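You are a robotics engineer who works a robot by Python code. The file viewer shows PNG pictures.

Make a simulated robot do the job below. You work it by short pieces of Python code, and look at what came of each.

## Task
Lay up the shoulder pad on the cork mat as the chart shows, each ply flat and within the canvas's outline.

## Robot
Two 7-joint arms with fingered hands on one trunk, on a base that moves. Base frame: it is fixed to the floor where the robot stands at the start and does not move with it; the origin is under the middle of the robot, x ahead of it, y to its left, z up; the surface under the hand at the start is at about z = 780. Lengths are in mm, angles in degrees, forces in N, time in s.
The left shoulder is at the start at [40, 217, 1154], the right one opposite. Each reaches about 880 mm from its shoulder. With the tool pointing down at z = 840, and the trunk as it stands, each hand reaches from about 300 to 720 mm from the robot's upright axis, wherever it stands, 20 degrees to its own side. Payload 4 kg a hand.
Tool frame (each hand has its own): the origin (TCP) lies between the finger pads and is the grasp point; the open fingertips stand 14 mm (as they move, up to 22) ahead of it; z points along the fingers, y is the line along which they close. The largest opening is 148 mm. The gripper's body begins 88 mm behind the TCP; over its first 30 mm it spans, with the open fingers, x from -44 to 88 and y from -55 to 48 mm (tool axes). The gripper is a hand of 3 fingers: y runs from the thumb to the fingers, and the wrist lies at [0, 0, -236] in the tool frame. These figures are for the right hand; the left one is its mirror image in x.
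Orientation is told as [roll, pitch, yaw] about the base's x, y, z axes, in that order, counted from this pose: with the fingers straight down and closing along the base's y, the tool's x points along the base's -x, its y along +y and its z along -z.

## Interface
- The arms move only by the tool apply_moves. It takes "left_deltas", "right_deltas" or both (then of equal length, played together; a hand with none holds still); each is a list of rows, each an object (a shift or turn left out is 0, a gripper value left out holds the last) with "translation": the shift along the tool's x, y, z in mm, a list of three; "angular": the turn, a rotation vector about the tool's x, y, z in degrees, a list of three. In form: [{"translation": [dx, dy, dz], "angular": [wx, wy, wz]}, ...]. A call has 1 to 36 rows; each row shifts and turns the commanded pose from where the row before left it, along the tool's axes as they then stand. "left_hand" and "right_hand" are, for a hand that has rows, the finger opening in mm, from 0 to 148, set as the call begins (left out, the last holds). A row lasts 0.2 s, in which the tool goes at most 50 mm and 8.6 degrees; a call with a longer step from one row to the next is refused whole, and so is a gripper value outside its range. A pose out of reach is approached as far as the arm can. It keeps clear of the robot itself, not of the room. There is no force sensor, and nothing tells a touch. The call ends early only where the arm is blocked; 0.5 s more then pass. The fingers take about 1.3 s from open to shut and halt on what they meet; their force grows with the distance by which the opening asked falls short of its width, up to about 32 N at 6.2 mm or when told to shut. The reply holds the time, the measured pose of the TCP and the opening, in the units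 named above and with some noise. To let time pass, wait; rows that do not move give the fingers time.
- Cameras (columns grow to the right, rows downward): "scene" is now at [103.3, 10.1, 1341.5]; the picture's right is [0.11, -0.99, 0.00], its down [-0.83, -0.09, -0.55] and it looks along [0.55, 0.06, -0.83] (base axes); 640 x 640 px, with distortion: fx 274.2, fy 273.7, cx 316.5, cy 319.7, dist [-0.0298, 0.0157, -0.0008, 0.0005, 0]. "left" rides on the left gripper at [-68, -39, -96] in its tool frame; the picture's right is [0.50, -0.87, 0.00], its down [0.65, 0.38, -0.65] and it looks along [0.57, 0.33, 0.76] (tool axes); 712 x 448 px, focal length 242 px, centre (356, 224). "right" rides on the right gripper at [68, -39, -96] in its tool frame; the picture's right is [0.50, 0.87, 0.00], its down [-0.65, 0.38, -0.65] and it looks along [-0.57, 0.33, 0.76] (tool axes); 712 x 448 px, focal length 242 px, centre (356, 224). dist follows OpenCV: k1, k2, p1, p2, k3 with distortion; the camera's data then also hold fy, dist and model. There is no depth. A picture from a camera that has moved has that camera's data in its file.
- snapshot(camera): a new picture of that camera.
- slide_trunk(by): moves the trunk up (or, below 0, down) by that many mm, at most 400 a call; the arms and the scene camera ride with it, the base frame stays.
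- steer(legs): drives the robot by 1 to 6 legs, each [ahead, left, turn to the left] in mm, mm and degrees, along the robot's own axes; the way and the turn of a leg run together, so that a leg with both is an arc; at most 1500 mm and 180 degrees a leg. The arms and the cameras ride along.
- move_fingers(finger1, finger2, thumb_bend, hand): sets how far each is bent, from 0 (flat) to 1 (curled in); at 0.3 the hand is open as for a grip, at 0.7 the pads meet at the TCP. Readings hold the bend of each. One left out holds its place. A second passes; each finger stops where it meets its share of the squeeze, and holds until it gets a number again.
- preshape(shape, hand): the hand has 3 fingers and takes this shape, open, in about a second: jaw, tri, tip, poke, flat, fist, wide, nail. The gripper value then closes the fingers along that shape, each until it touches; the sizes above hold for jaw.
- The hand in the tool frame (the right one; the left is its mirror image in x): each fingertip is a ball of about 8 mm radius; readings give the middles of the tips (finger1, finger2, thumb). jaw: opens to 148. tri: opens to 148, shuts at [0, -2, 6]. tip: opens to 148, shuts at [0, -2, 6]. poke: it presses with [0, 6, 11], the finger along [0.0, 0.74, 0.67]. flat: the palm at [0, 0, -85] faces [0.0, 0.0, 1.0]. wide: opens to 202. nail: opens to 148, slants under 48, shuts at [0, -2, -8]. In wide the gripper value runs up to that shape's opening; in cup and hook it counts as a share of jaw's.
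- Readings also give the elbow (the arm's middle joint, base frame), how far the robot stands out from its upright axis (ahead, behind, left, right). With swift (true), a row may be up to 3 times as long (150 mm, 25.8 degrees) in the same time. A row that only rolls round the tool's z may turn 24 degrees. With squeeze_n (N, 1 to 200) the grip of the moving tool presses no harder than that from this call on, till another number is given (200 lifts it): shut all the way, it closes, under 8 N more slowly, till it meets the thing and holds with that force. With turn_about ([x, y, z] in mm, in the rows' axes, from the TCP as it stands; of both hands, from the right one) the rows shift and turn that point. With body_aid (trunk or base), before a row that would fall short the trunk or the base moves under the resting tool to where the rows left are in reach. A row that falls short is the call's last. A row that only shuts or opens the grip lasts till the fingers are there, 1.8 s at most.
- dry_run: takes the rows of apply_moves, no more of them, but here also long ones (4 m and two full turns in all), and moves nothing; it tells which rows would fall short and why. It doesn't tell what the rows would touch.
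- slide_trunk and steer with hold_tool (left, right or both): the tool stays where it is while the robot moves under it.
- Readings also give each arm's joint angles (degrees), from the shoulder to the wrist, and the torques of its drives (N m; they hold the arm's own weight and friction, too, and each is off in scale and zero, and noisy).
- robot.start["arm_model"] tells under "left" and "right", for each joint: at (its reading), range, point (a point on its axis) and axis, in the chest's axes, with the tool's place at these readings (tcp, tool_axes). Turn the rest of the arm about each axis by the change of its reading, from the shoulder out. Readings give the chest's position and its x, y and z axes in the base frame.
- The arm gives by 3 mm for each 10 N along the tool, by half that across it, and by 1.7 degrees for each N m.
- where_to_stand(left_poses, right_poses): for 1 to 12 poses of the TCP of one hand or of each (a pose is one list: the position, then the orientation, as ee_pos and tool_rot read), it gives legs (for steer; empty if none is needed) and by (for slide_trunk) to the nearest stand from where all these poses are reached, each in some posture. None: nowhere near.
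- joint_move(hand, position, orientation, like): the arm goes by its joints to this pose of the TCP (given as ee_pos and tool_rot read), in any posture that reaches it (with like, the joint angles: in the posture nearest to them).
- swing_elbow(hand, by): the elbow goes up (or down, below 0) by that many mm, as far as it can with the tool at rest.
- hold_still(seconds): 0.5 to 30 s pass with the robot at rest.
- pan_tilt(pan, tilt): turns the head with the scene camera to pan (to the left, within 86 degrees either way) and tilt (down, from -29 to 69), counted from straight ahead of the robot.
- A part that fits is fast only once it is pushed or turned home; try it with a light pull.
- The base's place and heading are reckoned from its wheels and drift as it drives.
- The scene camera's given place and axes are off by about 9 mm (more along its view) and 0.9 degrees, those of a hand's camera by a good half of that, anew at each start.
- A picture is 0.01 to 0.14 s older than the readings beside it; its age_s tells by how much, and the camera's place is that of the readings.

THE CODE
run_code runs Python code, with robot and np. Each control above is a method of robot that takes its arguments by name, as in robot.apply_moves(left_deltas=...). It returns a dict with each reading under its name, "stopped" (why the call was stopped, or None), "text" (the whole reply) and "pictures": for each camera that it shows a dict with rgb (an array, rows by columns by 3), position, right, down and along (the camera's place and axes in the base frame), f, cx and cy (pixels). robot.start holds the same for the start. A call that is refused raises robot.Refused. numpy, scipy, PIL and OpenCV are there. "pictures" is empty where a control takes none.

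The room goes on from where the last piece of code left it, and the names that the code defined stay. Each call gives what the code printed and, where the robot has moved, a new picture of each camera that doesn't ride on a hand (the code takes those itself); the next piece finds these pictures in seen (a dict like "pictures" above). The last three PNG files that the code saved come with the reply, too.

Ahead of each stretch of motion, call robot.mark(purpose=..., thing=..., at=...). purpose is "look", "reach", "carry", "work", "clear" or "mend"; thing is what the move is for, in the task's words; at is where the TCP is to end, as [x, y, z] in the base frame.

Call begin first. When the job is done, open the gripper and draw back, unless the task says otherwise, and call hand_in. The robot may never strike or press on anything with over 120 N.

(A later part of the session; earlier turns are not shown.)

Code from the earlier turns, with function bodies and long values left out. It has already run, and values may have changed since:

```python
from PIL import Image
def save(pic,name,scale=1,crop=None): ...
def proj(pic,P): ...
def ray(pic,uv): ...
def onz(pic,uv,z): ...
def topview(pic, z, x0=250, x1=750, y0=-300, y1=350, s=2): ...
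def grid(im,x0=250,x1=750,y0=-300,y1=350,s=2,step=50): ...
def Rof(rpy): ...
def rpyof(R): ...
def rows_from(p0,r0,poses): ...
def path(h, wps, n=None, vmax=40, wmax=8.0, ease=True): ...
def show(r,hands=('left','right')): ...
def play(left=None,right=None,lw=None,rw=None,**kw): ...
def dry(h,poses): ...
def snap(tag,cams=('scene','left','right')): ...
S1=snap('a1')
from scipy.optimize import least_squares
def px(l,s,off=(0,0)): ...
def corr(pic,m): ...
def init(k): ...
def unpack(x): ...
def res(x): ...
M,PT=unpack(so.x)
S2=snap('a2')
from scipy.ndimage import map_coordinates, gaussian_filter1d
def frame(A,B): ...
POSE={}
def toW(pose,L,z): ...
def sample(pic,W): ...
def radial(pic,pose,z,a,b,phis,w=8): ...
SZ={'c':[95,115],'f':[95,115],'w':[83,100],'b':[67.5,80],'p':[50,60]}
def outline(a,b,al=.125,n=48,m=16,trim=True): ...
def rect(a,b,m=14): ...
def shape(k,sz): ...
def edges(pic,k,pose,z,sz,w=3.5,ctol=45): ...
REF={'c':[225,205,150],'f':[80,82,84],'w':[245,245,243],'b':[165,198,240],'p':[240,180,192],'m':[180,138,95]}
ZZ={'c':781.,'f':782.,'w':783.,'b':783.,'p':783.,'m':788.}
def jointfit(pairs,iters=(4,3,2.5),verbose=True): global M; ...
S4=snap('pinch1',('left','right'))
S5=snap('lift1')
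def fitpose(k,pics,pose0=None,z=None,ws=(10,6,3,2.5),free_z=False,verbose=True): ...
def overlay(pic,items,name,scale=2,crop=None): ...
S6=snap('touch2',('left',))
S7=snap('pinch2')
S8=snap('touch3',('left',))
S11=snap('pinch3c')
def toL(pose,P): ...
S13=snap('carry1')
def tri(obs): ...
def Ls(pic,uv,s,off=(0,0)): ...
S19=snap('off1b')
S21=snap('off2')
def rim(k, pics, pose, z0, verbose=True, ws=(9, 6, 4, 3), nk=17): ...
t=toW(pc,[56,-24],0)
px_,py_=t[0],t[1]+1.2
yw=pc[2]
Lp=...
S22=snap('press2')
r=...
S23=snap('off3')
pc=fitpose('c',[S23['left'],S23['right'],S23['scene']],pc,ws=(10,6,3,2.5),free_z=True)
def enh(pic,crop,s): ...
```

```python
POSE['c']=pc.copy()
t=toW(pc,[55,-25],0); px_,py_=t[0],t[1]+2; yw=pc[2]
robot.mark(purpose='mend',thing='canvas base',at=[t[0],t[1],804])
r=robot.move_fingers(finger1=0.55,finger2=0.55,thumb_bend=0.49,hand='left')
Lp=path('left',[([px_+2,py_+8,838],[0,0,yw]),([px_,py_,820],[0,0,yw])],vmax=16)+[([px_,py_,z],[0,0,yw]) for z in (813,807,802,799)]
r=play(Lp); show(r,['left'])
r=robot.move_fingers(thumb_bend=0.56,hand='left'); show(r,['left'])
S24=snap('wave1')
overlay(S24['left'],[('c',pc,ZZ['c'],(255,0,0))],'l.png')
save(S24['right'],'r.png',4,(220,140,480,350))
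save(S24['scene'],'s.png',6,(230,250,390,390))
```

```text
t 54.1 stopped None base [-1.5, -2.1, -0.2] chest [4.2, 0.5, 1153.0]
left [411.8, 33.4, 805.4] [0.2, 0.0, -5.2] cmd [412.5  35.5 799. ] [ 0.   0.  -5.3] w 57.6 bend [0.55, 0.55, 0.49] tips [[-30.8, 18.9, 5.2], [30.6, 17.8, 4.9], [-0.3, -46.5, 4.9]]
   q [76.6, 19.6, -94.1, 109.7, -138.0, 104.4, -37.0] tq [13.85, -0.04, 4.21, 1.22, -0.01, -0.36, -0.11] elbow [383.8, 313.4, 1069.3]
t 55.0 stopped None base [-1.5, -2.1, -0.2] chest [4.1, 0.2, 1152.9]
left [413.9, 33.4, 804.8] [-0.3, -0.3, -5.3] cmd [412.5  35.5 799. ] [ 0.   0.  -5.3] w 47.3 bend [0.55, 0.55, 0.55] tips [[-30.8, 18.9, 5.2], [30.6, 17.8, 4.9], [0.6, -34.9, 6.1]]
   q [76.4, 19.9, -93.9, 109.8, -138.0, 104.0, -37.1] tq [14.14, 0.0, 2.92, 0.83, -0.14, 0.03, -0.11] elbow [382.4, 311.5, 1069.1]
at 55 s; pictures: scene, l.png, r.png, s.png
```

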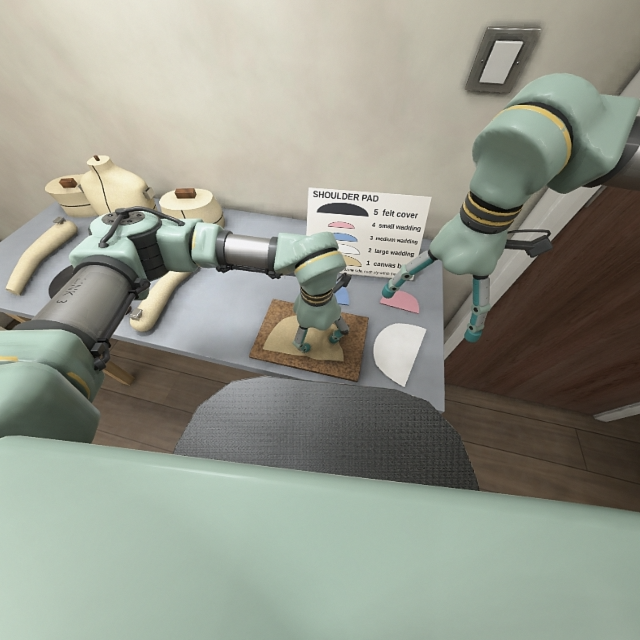

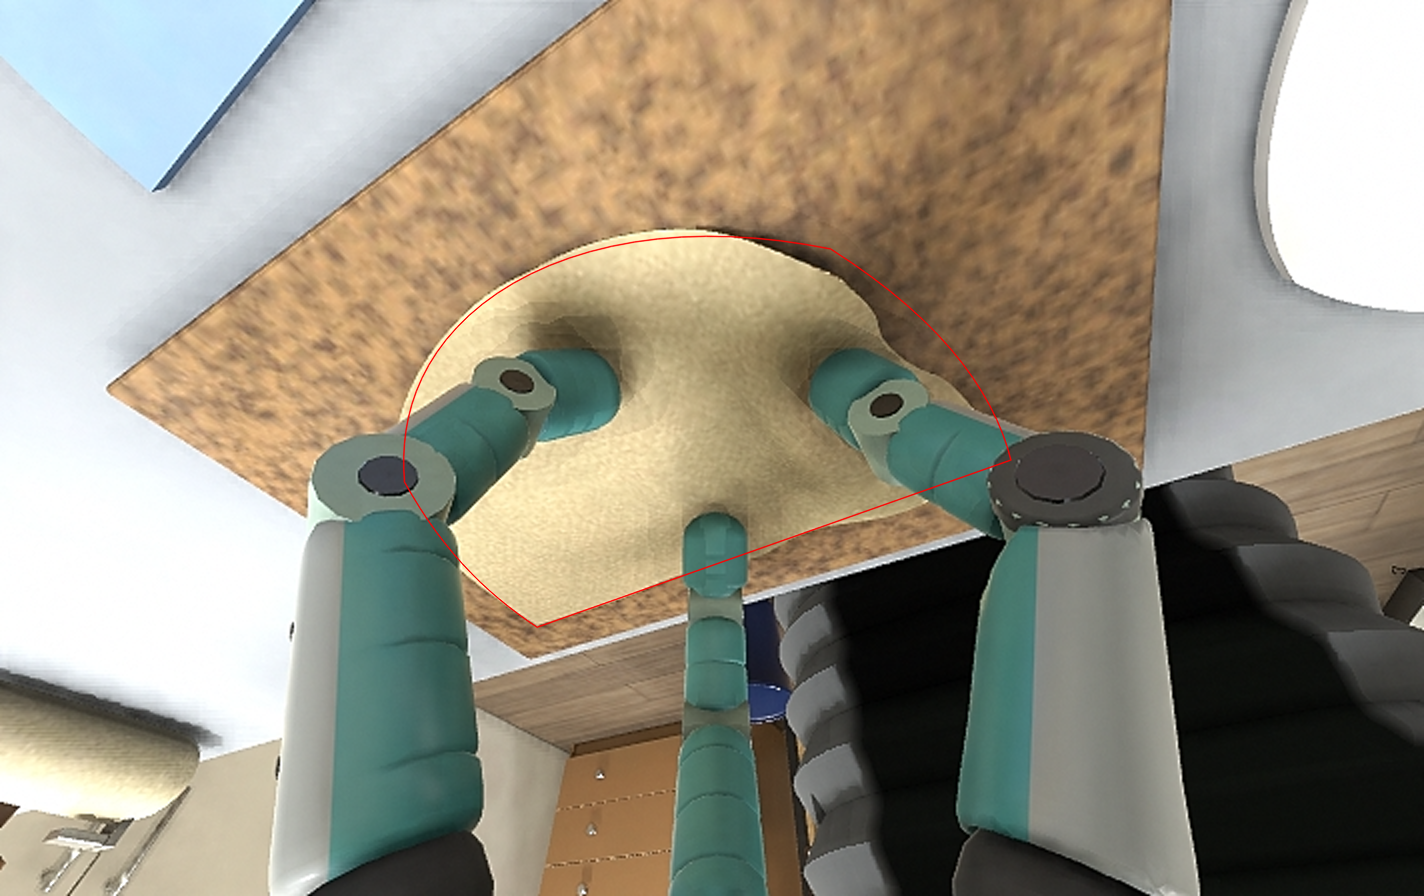

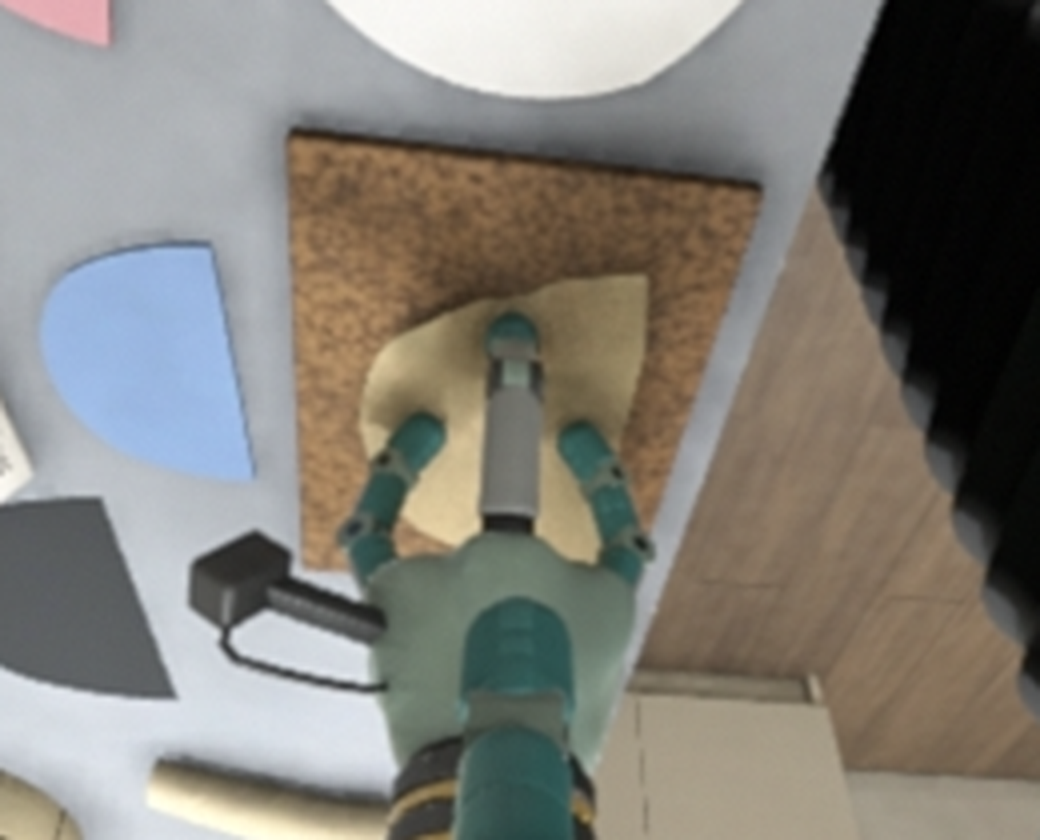

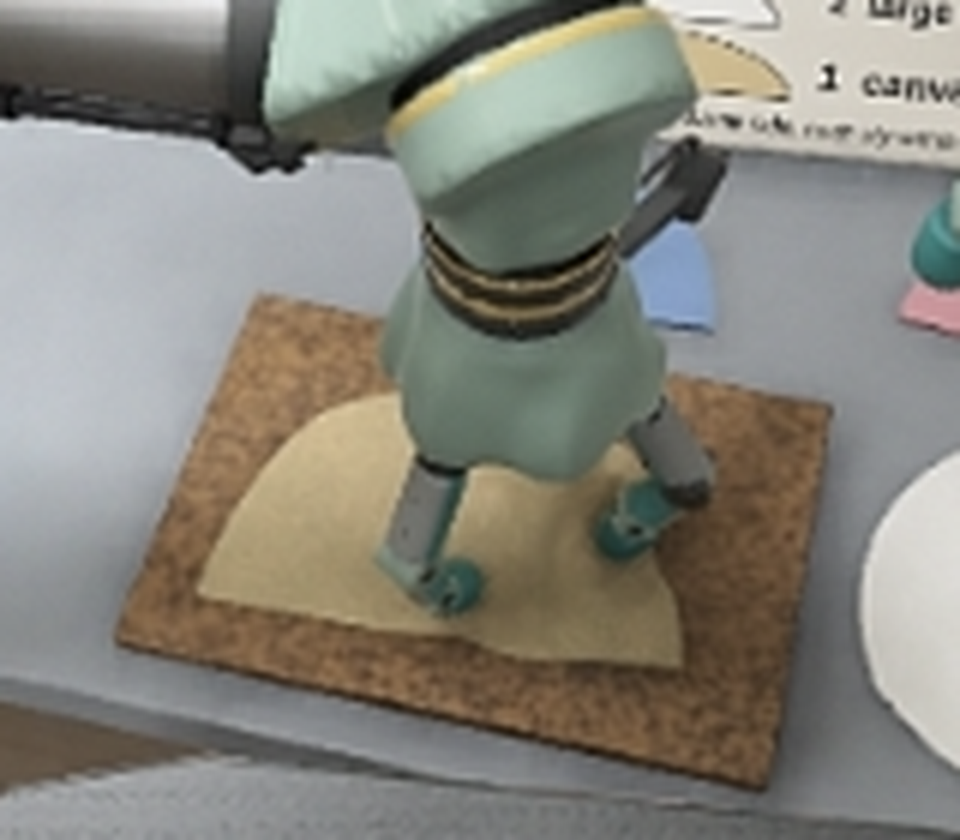

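```python
r=robot.move_fingers(thumb_bend=0.47,hand='left'); show(r,['left'])
S25=snap('wave1b')
save(S25['scene'],'s0.png',6,(230,250,390,390))
robot.mark(purpose='clear',thing='canvas base',at=[420,75,860])
r=play([([px_,py_,806],[0,0,yw]),([px_,py_,816],[0,0,yw]),([px_+2,py_+7,833],[0,0,yw]),([px_+5,py_+22,850],[0,0,yw]),([420,75,860],[0,0,yw])])
S26=snap('off4')
pc=fitpose('c',[S26['left'],S26['right'],S26['scene']],pc,ws=(10,6,3,2.5),free_z=True)
_=rim('c',list(S26.values()),pc,791.5)
overlay(S26['left'],[('c',pc,ZZ['c'],(0,0,255))],'l.png')
save(S26['scene'],'s.png',6,(230,250,390,390))
```

```text
t 55.9 stopped None base [-1.5, -2.1, -0.2] chest [4.6, 0.3, 1152.9]
left [412.5, 34.8, 804.5] [0.0, -0.1, -5.2] cmd [412.5  35.5 799. ] [ 0.   0.  -5.3] w 58.7 bend [0.55, 0.55, 0.48] tips [[-30.1, 18.1, 4.7], [31.2, 16.6, 5.6], [0.9, -48.8, 5.7]]
   q [76.5, 19.7, -94.1, 109.8, -138.0, 104.3, -37.0] tq [14.13, -0.79, 3.78, 1.73, 0.02, -0.17, -0.05] elbow [383.8, 313.1, 1067.2]
c pose [360.3   63.88  -5.81] z 792.1 n [41, 60, 50] mad px 0.59 p90 1.68
arc  y [-95 -94 -90 -85 -77 -68 -55 -41 -27 -12   2  17  32  46  59  72  80  87  92  95]
     z [792.8 792.8 793.  793.1 793.2 792.7 791.9 793.8 799.  801.7 799.5 794.8 793.3 793.5 793.2 792.5 792.4 791.9 791.6 791.6]
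edge y [ 89  80  71  62  52  43  34  25  16   7  -2 -11 -21 -30 -39 -48 -57 -66 -75 -84]
     z [793.  792.8 792.7 792.8 793.1 793.2 793.  793.4 795.5 800.8 805.9 807.4 802.7 795.5 792.6 792.1 792.3 792.5 792.5 792.5]
at 57 s; pictures: scene, s0.png, l.png, s.png
```

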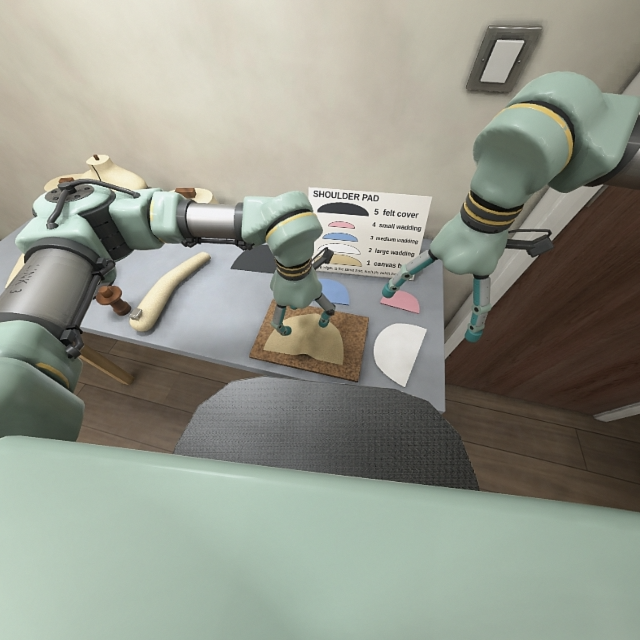

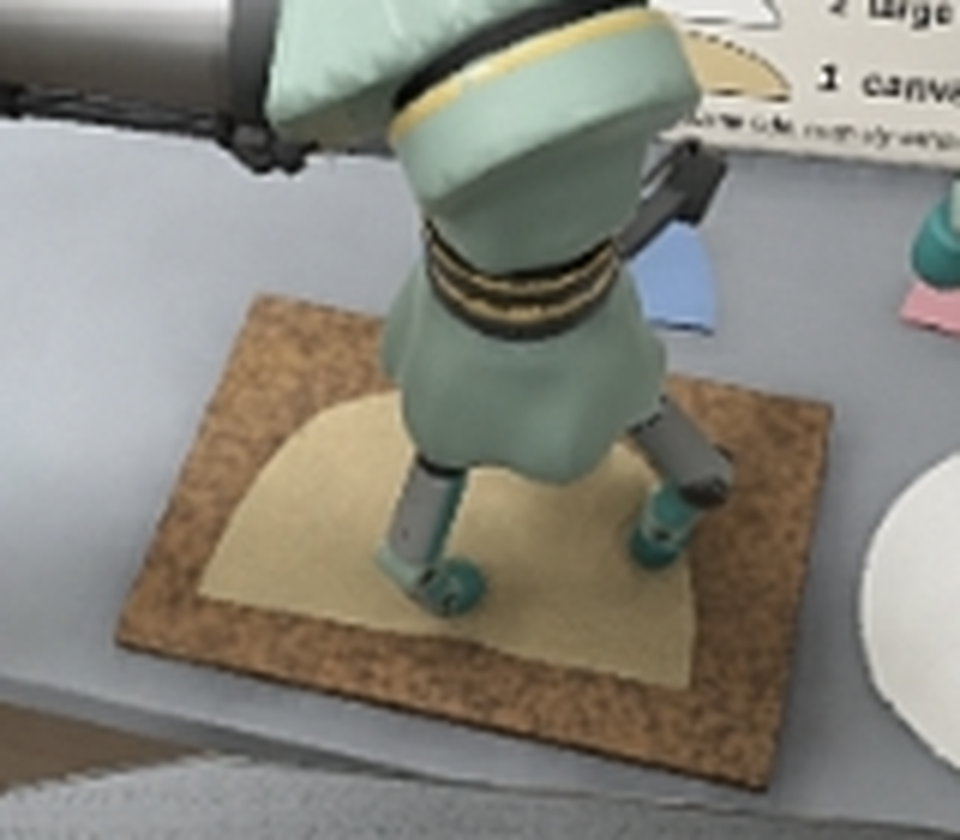

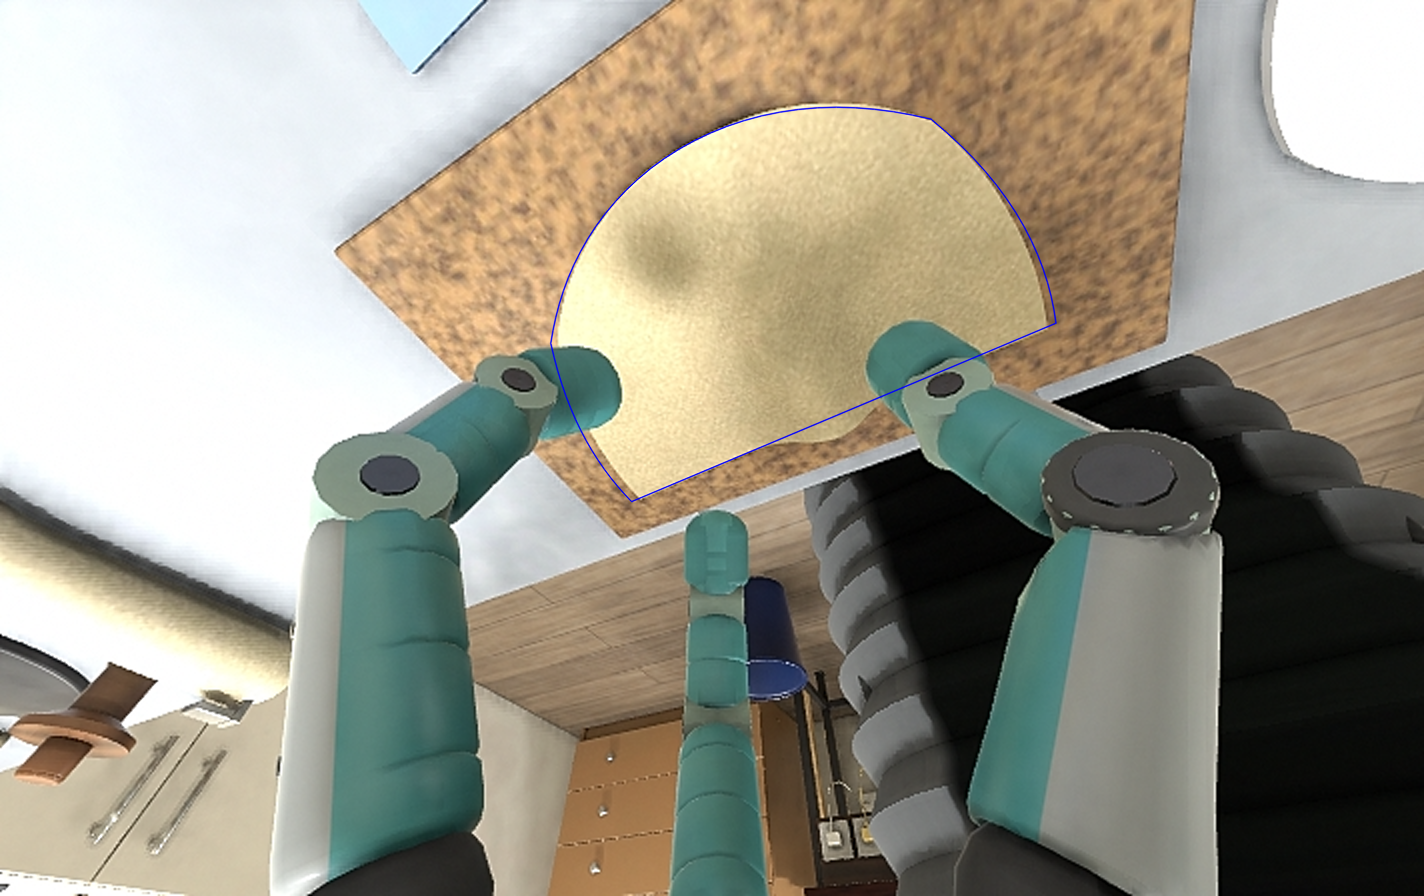

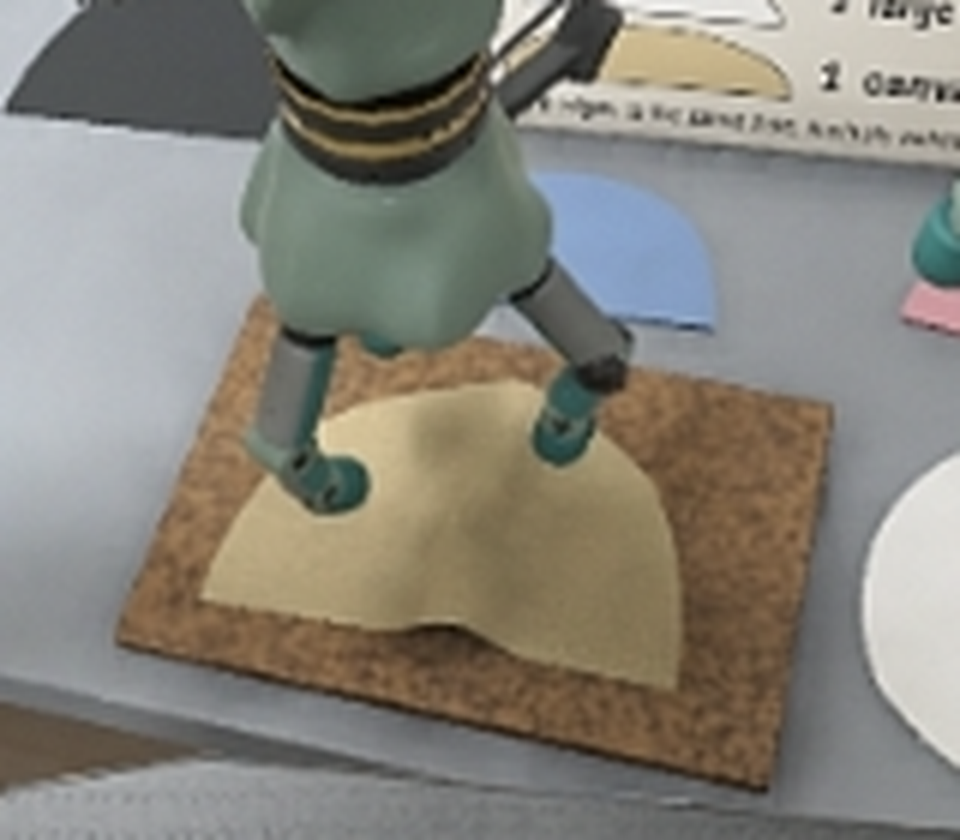

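```python
POSE['c']=pc.copy()
g=toW(POSE['w'],[43,38],0); yaw=POSE['w'][2]; print(g)
robot.mark(purpose='reach',thing='large wadding',at=[g[0],g[1],798])
r=robot.move_fingers(finger1=0.68,finger2=0.68,thumb_bend=0.31,hand='right')
Lp=path('left',[([470,135,925],[0,0,15]),([590,240,985],[0,0,50])],n=10)
Rp=path('right',[([385,-150,900],[0.2,0,65]),([g[0]+.9,g[1]+1.4,830],[0.4,0,yaw])],n=10)
r=play(Lp,Rp,lw=148); show(r)
S27=snap('hoverw')
pw=fitpose('w',[S27['right']],ws=(5,3,2.5))
overlay(S27['right'],[('w',POSE['w'],ZZ['w'],(255,0,0))],'r.png')
save(S27['left'],'l.png',2)
```

```text
[ 373.68 -139.89    0.  ]
t 62.0 stopped None base [-1.5, -2.1, -0.2] chest [5.5, -0.2, 1150.3]
left [590.6, 238.9, 987.3] [-0.1, 0.1, 50.0] cmd [590. 240. 985.] [ 0.  0. 50.] w 147.4 bend [0.3, 0.3, 0.3] tips [[-71.5, 41.6, 5.2], [70.9, 41.9, 6.1], [-0.9, -82.0, 5.9]]
   q [97.1, 34.3, -88.7, 75.0, -126.1, 118.7, -39.1] tq [21.03, -1.28, 6.49, 0.17, 0.04, 0.07, -0.08] elbow [354.8, 397.5, 1193.2]
right [372.7, -139.3, 831.1] [0.3, 0.0, 67.2] cmd [ 374.6 -138.5  830. ] [ 0.4  0.  67.2] w 75.0 bend [0.68, 0.68, 0.31] tips [[10.3, 5.5, 5.7], [-9.6, 6.2, 6.2], [0.2, -83.0, 5.6]]
   q [81.3, 37.9, -97.0, 127.4, -134.5, 101.6, 81.8] tq [16.11, 0.87, 8.12, 2.18, 0.0, -0.21, 0.17] elbow [342.4, -419.3, 1099.8]
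w pose [ 392.69 -197.22   74.11] z 784.7 n [27] mad px 0.13 p90 0.67
at 62 s; pictures: scene, r.png, l.png
```

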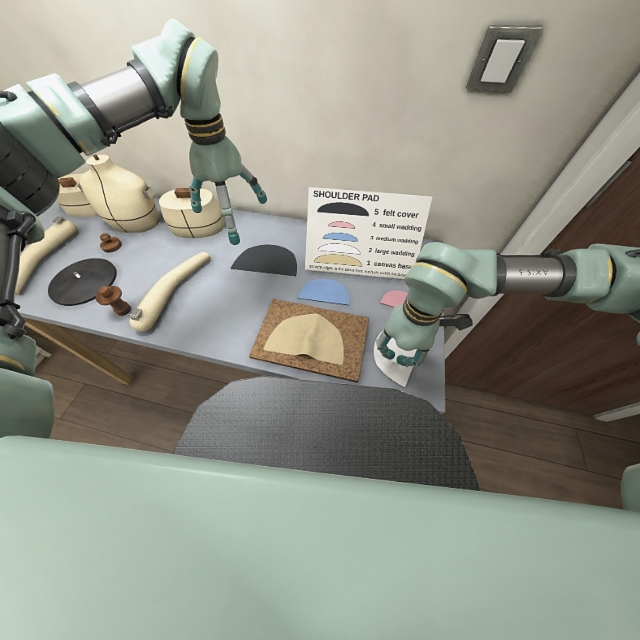

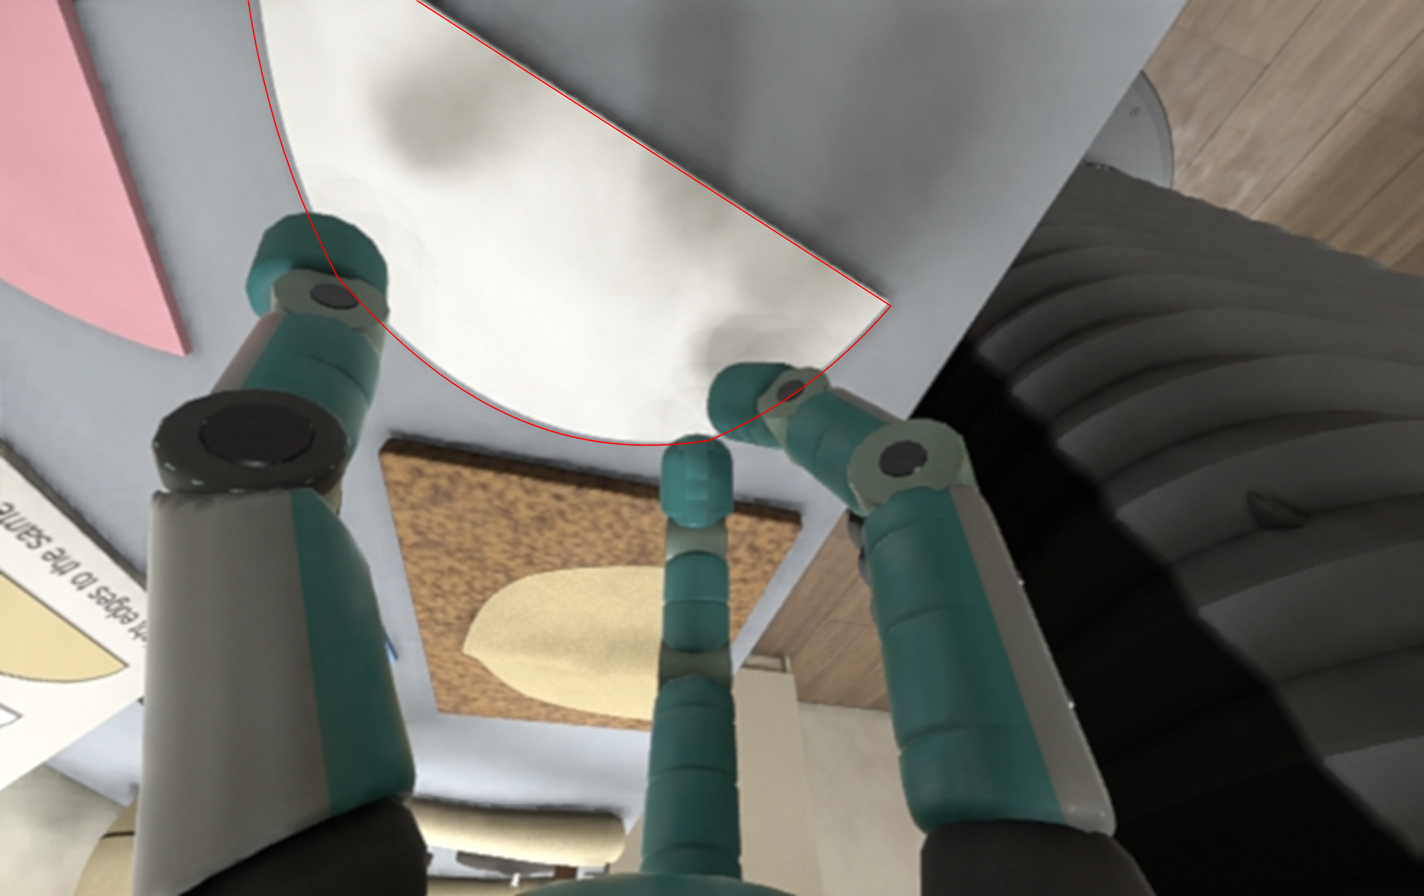

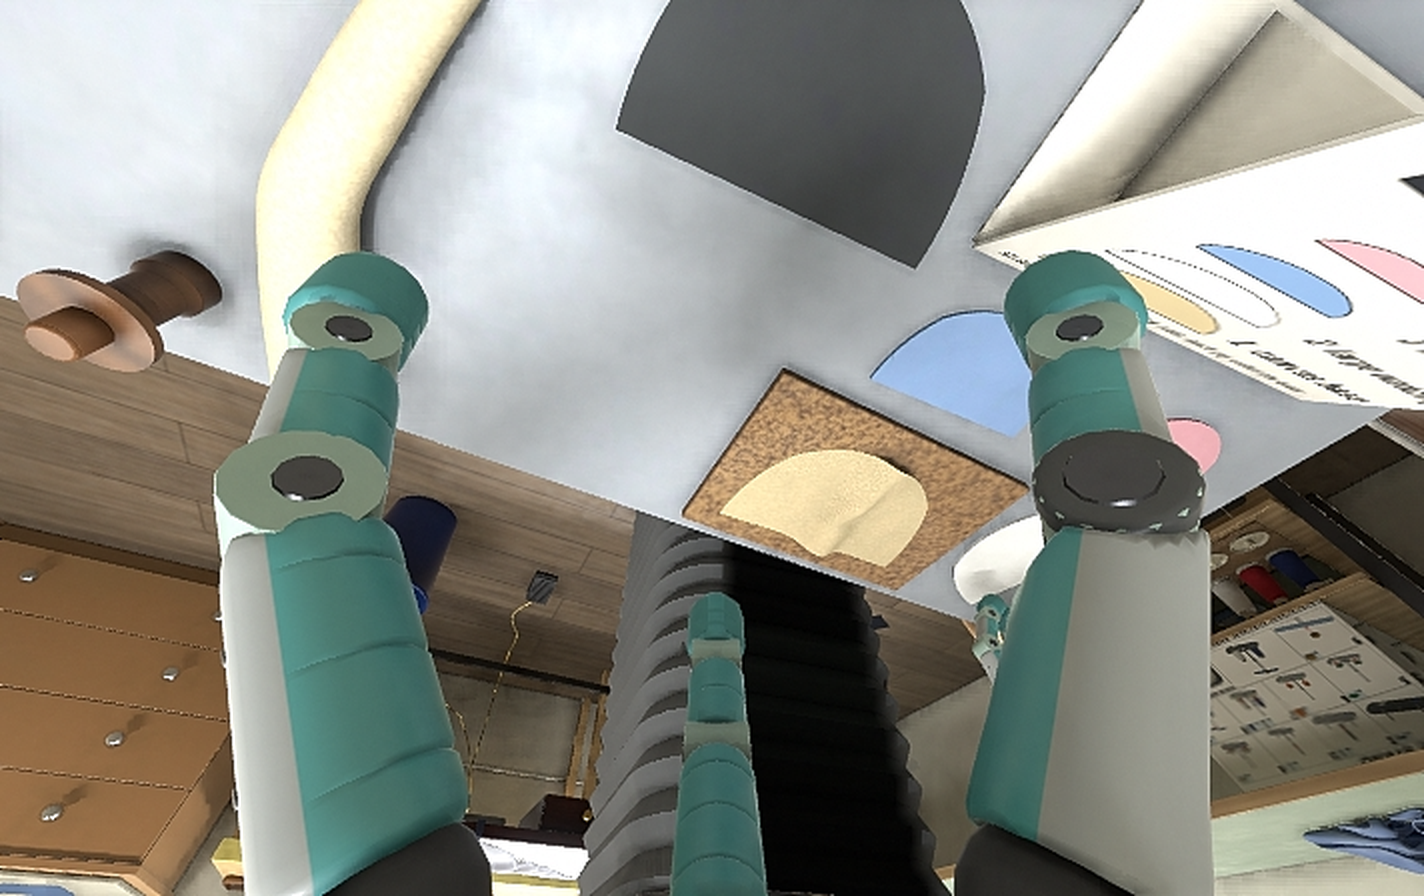

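```python
gx,gy=g[0]+1.2,g[1]+.3
r=play(right=[([gx,gy,z],[0.4,0,yaw]) for z in (817,806,798,793)]); show(r,['right'])
Gw=toL(POSE['w'],r['right_ee_pos']); print('grip local',Gw)
S28=snap('touchw',('right',)); overlay(S28['right'],[('w',POSE['w'],ZZ['w'],(255,0,0))],'r0.png',1.5)
robot.mark(purpose='work',thing='large wadding',at=[g[0],g[1],798])
r=robot.move_fingers(thumb_bend=0.41,hand='right'); show(r,['right'])
S29=snap('pw1',('right',)); overlay(S29['right'],[('w',POSE['w'],ZZ['w'],(255,0,0))],'r1.png',1.5)
```

```text
t 63.1 stopped None base [-1.5, -2.1, -0.2] chest [4.2, 0.1, 1150.8]
right [373.1, -139.9, 797.5] [0.2, -0.2, 67.4] cmd [ 374.9 -139.6  793. ] [ 0.4  0.  67.2] w 74.8 bend [0.68, 0.68, 0.31] tips [[10.3, 5.5, 5.7], [-9.6, 6.2, 6.2], [0.2, -83.0, 5.6]]
   q [77.4, 37.5, -98.9, 125.2, -138.3, 98.8, 82.0] tq [13.13, 0.44, 6.15, 1.51, -0.26, -0.42, 0.16] elbow [339.6, -416.5, 1081.4]
grip local [42.76 38.53]
t 63.9 stopped None base [-1.5, -2.1, -0.2] chest [4.5, -0.0, 1150.7]
right [373.6, -139.7, 797.4] [0.2, -0.3, 67.4] cmd [ 374.9 -139.6  793. ] [ 0.4  0.  67.2] w 54.4 bend [0.68, 0.68, 0.43] tips [[10.3, 5.5, 5.7], [-9.6, 6.2, 6.2], [0.4, -63.0, 5.4]]
   q [77.4, 37.5, -98.9, 125.1, -138.3, 98.8, 81.9] tq [13.32, 0.94, 6.16, 1.55, -0.17, -0.39, 0.14] elbow [338.0, -412.9, 1081.4]
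at 64 s; pictures: scene, r0.png, r1.png
```

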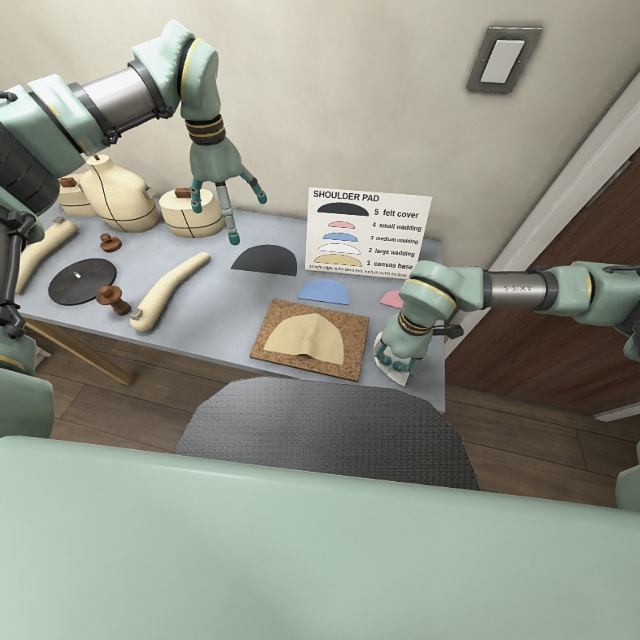

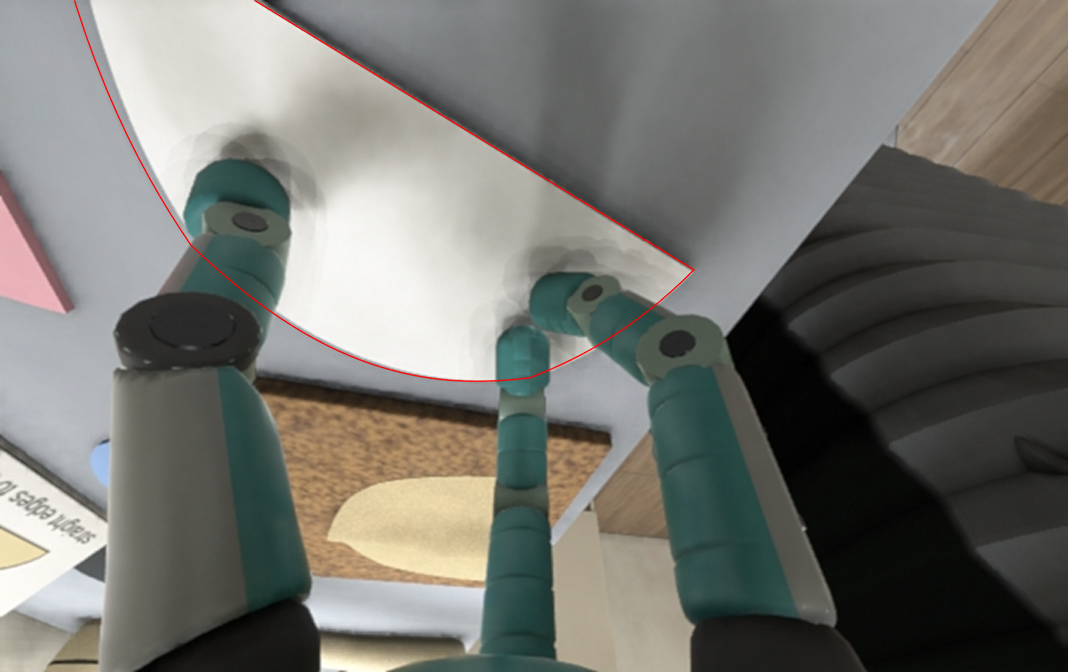

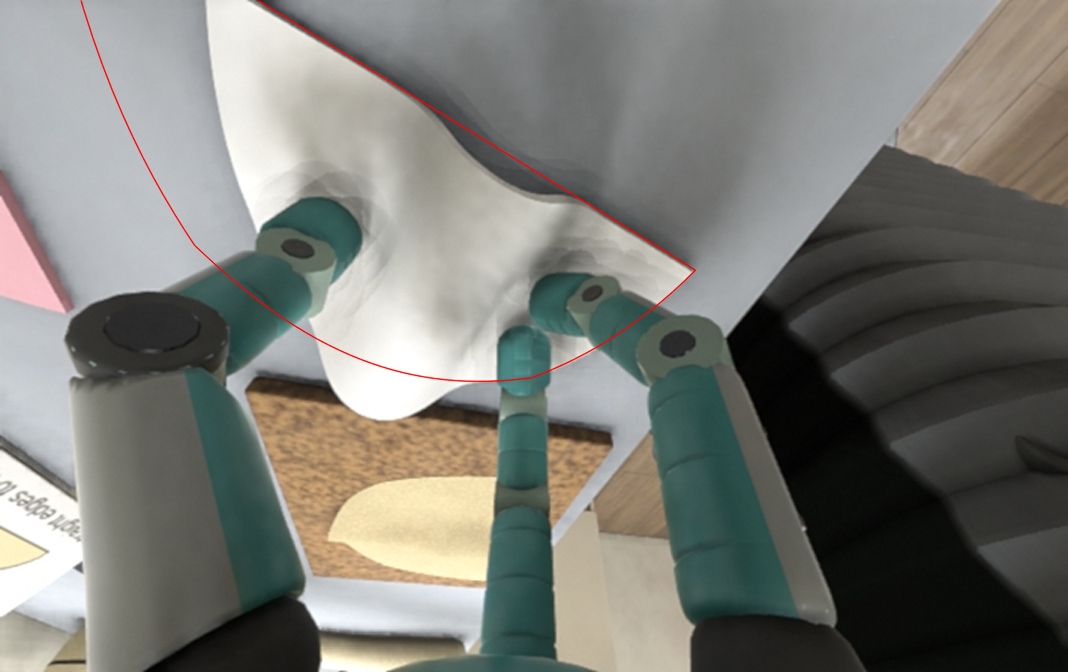

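```python
r=robot.move_fingers(thumb_bend=0.51,hand='right'); show(r,['right'])
S30=snap('pw2',('right',)); save(S30['right'],'r0.png',1.5)
r=robot.move_fingers(thumb_bend=0.60,hand='right'); show(r,['right'])
S31=snap('pw3'); overlay(S31['right'],[('w',POSE['w'],ZZ['w'],(255,0,0))],'r.png'); save(S31['left'],'l.png',5,(420,200,560,340))
```

```text
t 64.8 stopped None base [-1.5, -2.1, -0.2] chest [4.5, -0.0, 1150.7]
right [374.1, -139.8, 798.6] [0.2, -0.3, 67.4] cmd [ 374.9 -139.6  793. ] [ 0.4  0.  67.2] w 36.0 bend [0.68, 0.68, 0.5] tips [[10.3, 5.5, 5.7], [-9.6, 6.2, 6.2], [-0.3, -44.3, 5.6]]
   q [77.4, 37.5, -98.9, 125.1, -138.3, 98.8, 82.0] tq [13.38, 0.71, 5.86, 1.74, -0.22, -0.34, 0.18] elbow [338.0, -412.9, 1081.4]
t 65.7 stopped None base [-1.5, -2.1, -0.2] chest [4.5, -0.0, 1150.7]
right [374.5, -139.9, 798.8] [-0.1, -0.2, 67.3] cmd [ 374.9 -139.6  793. ] [ 0.4  0.  67.2] w 20.2 bend [0.68, 0.68, 0.6] tips [[10.3, 5.5, 5.7], [-9.6, 6.7, 5.8], [-0.7, -28.3, 5.5]]
   q [77.4, 37.5, -98.9, 125.2, -138.4, 98.9, 82.0] tq [13.16, 0.54, 5.75, 1.91, -0.08, -0.29, 0.21] elbow [340.0, -412.7, 1082.5]
at 66 s; pictures: scene, r0.png, r.png, l.png
```

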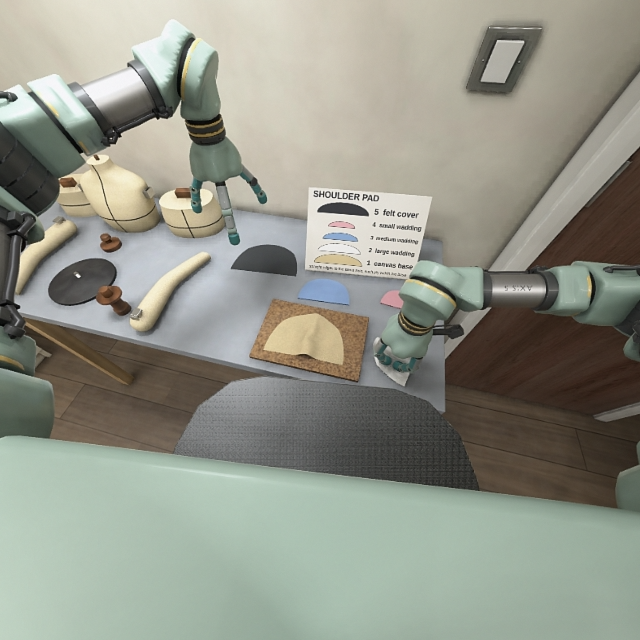

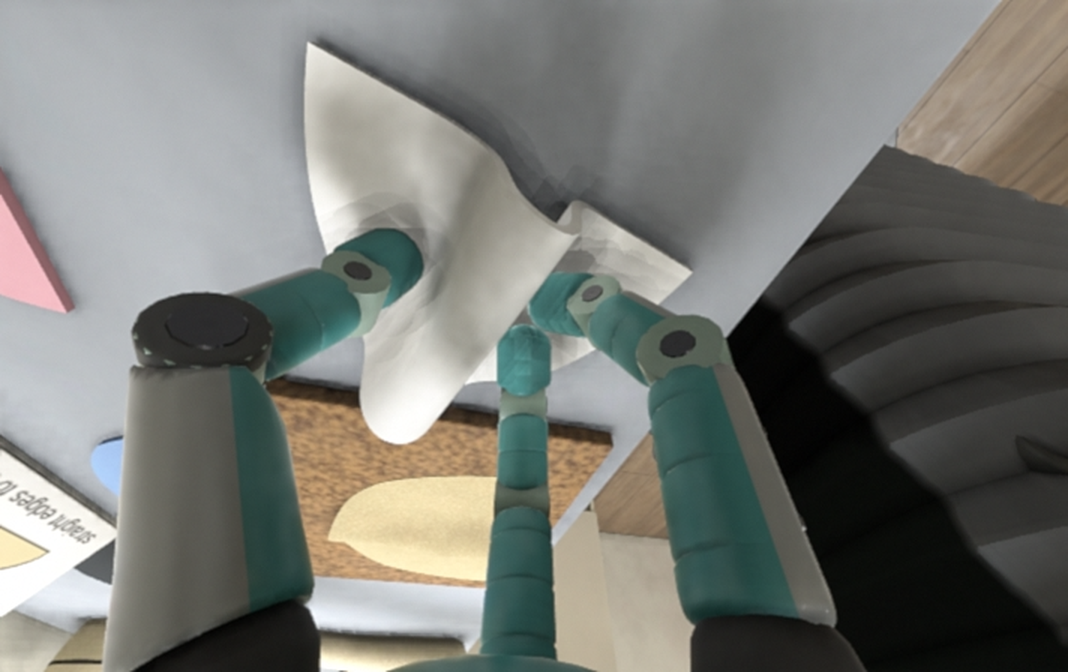

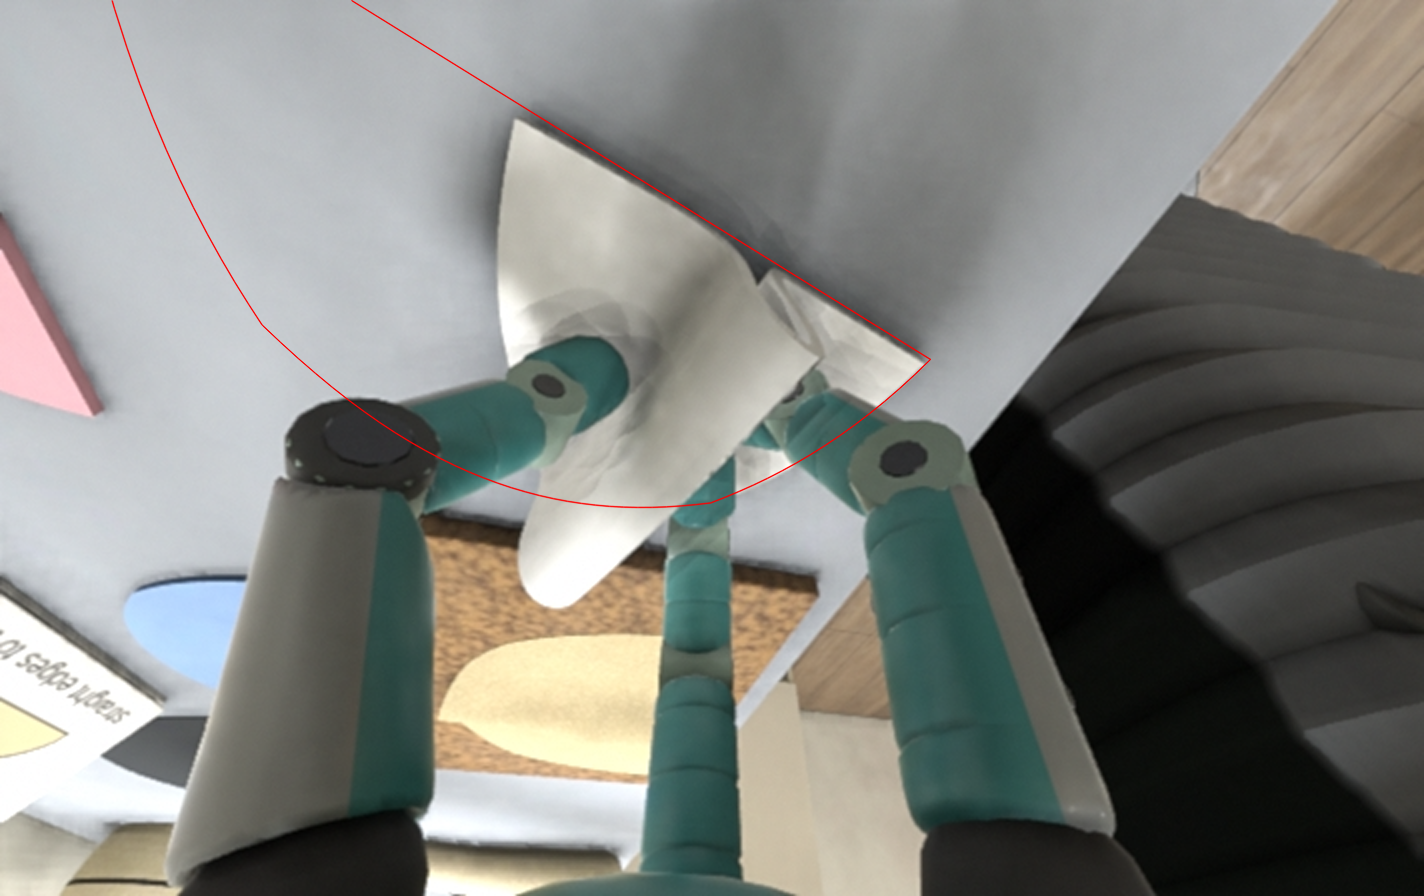

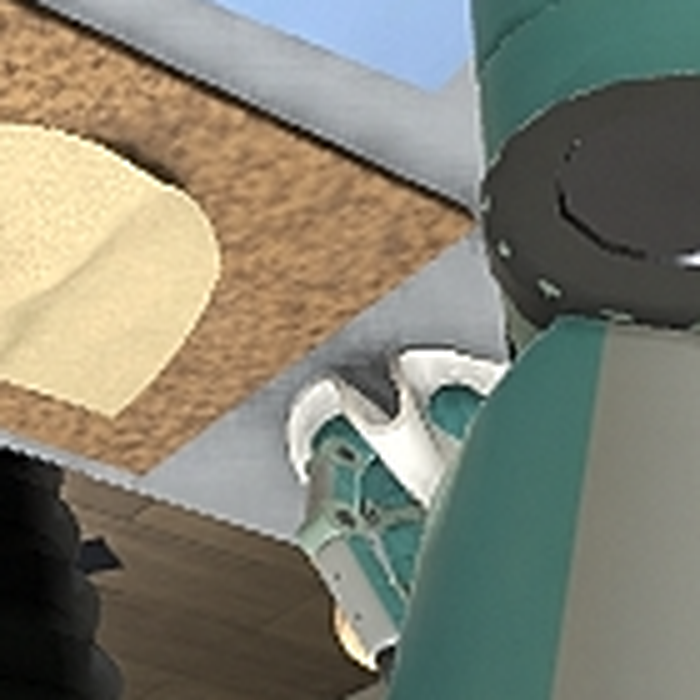

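```python
robot.mark(purpose='carry',thing='large wadding',at=[413,95,808])
r=play(right=[([gx,gy,z],[0.3,0,yaw]) for z in (797,802,808,814)]); show(r,['right'])
S32=snap('lw1'); overlay(S32['right'],[('w',POSE['w'],ZZ['w'],(255,0,0))],'r.png'); save(S32['left'],'l.png',5,(420,200,560,340))
```

```text
t 66.9 stopped None base [-1.5, -2.1, -0.2] chest [6.0, 0.6, 1151.8]
right [373.8, -142.2, 814.9] [0.3, -0.1, 67.2] cmd [ 374.9 -139.6  814. ] [ 0.3  0.  67.2] w 19.8 bend [0.68, 0.68, 0.6] tips [[10.3, 5.5, 5.7], [-9.9, 6.1, 5.4], [-0.5, -26.3, 5.9]]
   q [79.3, 37.8, -97.8, 126.5, -136.5, 100.4, 81.7] tq [16.26, 1.21, 8.16, 2.55, 0.11, -0.12, 0.13] elbow [340.9, -415.7, 1091.9]
at 67 s; pictures: scene, r.png, l.png
```

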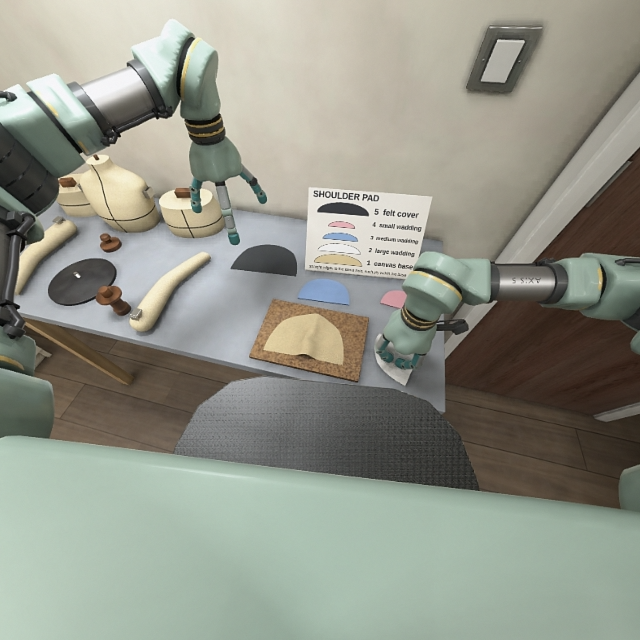

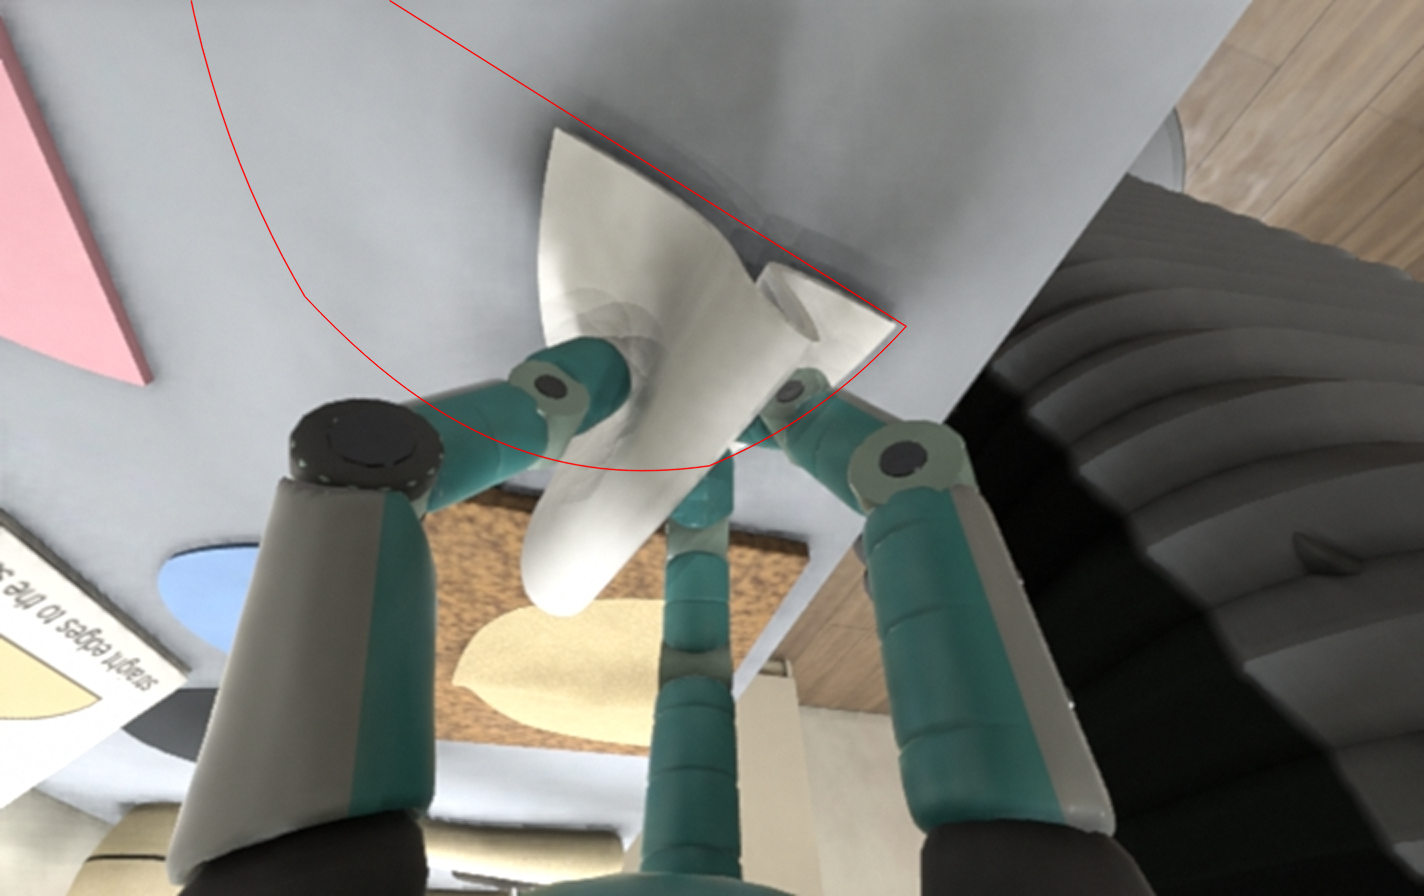

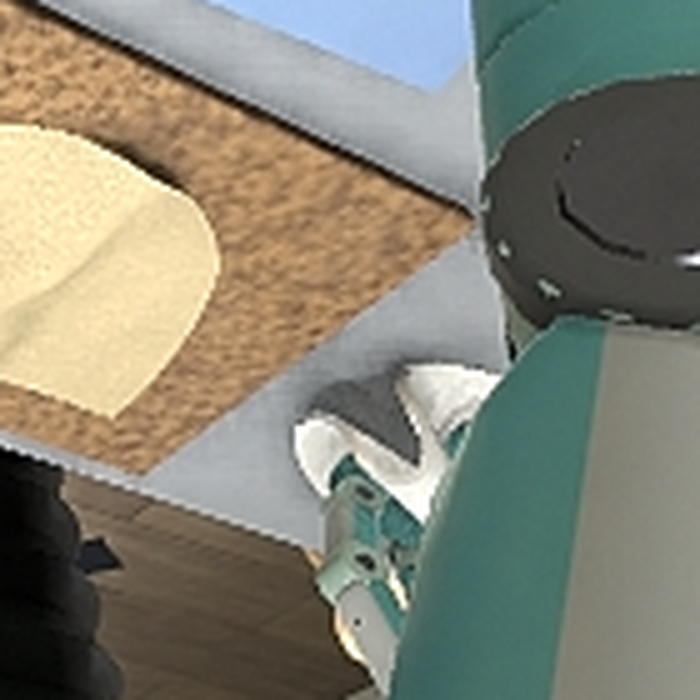

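```python
r=play(right=[([gx,gy+1,z],[0.3,0,yaw]) for z in (819,827,837,847,855,860)]); show(r,['right'])
S33=snap('lw2'); save(S33['right'],'r.png',2); save(S33['left'],'l.png',5,(420,200,560,340))
```

```text
t 68.5 stopped None base [-1.5, -2.1, -0.2] chest [6.0, 0.5, 1151.8]
right [372.9, -140.3, 860.8] [0.3, -0.1, 67.4] cmd [ 374.9 -138.6  860. ] [ 0.3  0.  67.2] w 19.8 bend [0.68, 0.68, 0.6] tips [[10.3, 5.5, 5.7], [-9.9, 6.1, 5.4], [-0.5, -26.3, 5.9]]
   q [84.4, 38.1, -94.6, 128.7, -131.3, 104.4, 80.8] tq [16.59, 0.39, 8.46, 1.6, 0.09, -0.14, 0.13] elbow [346.7, -415.8, 1121.4]
at 69 s; pictures: scene, r.png, l.png
```

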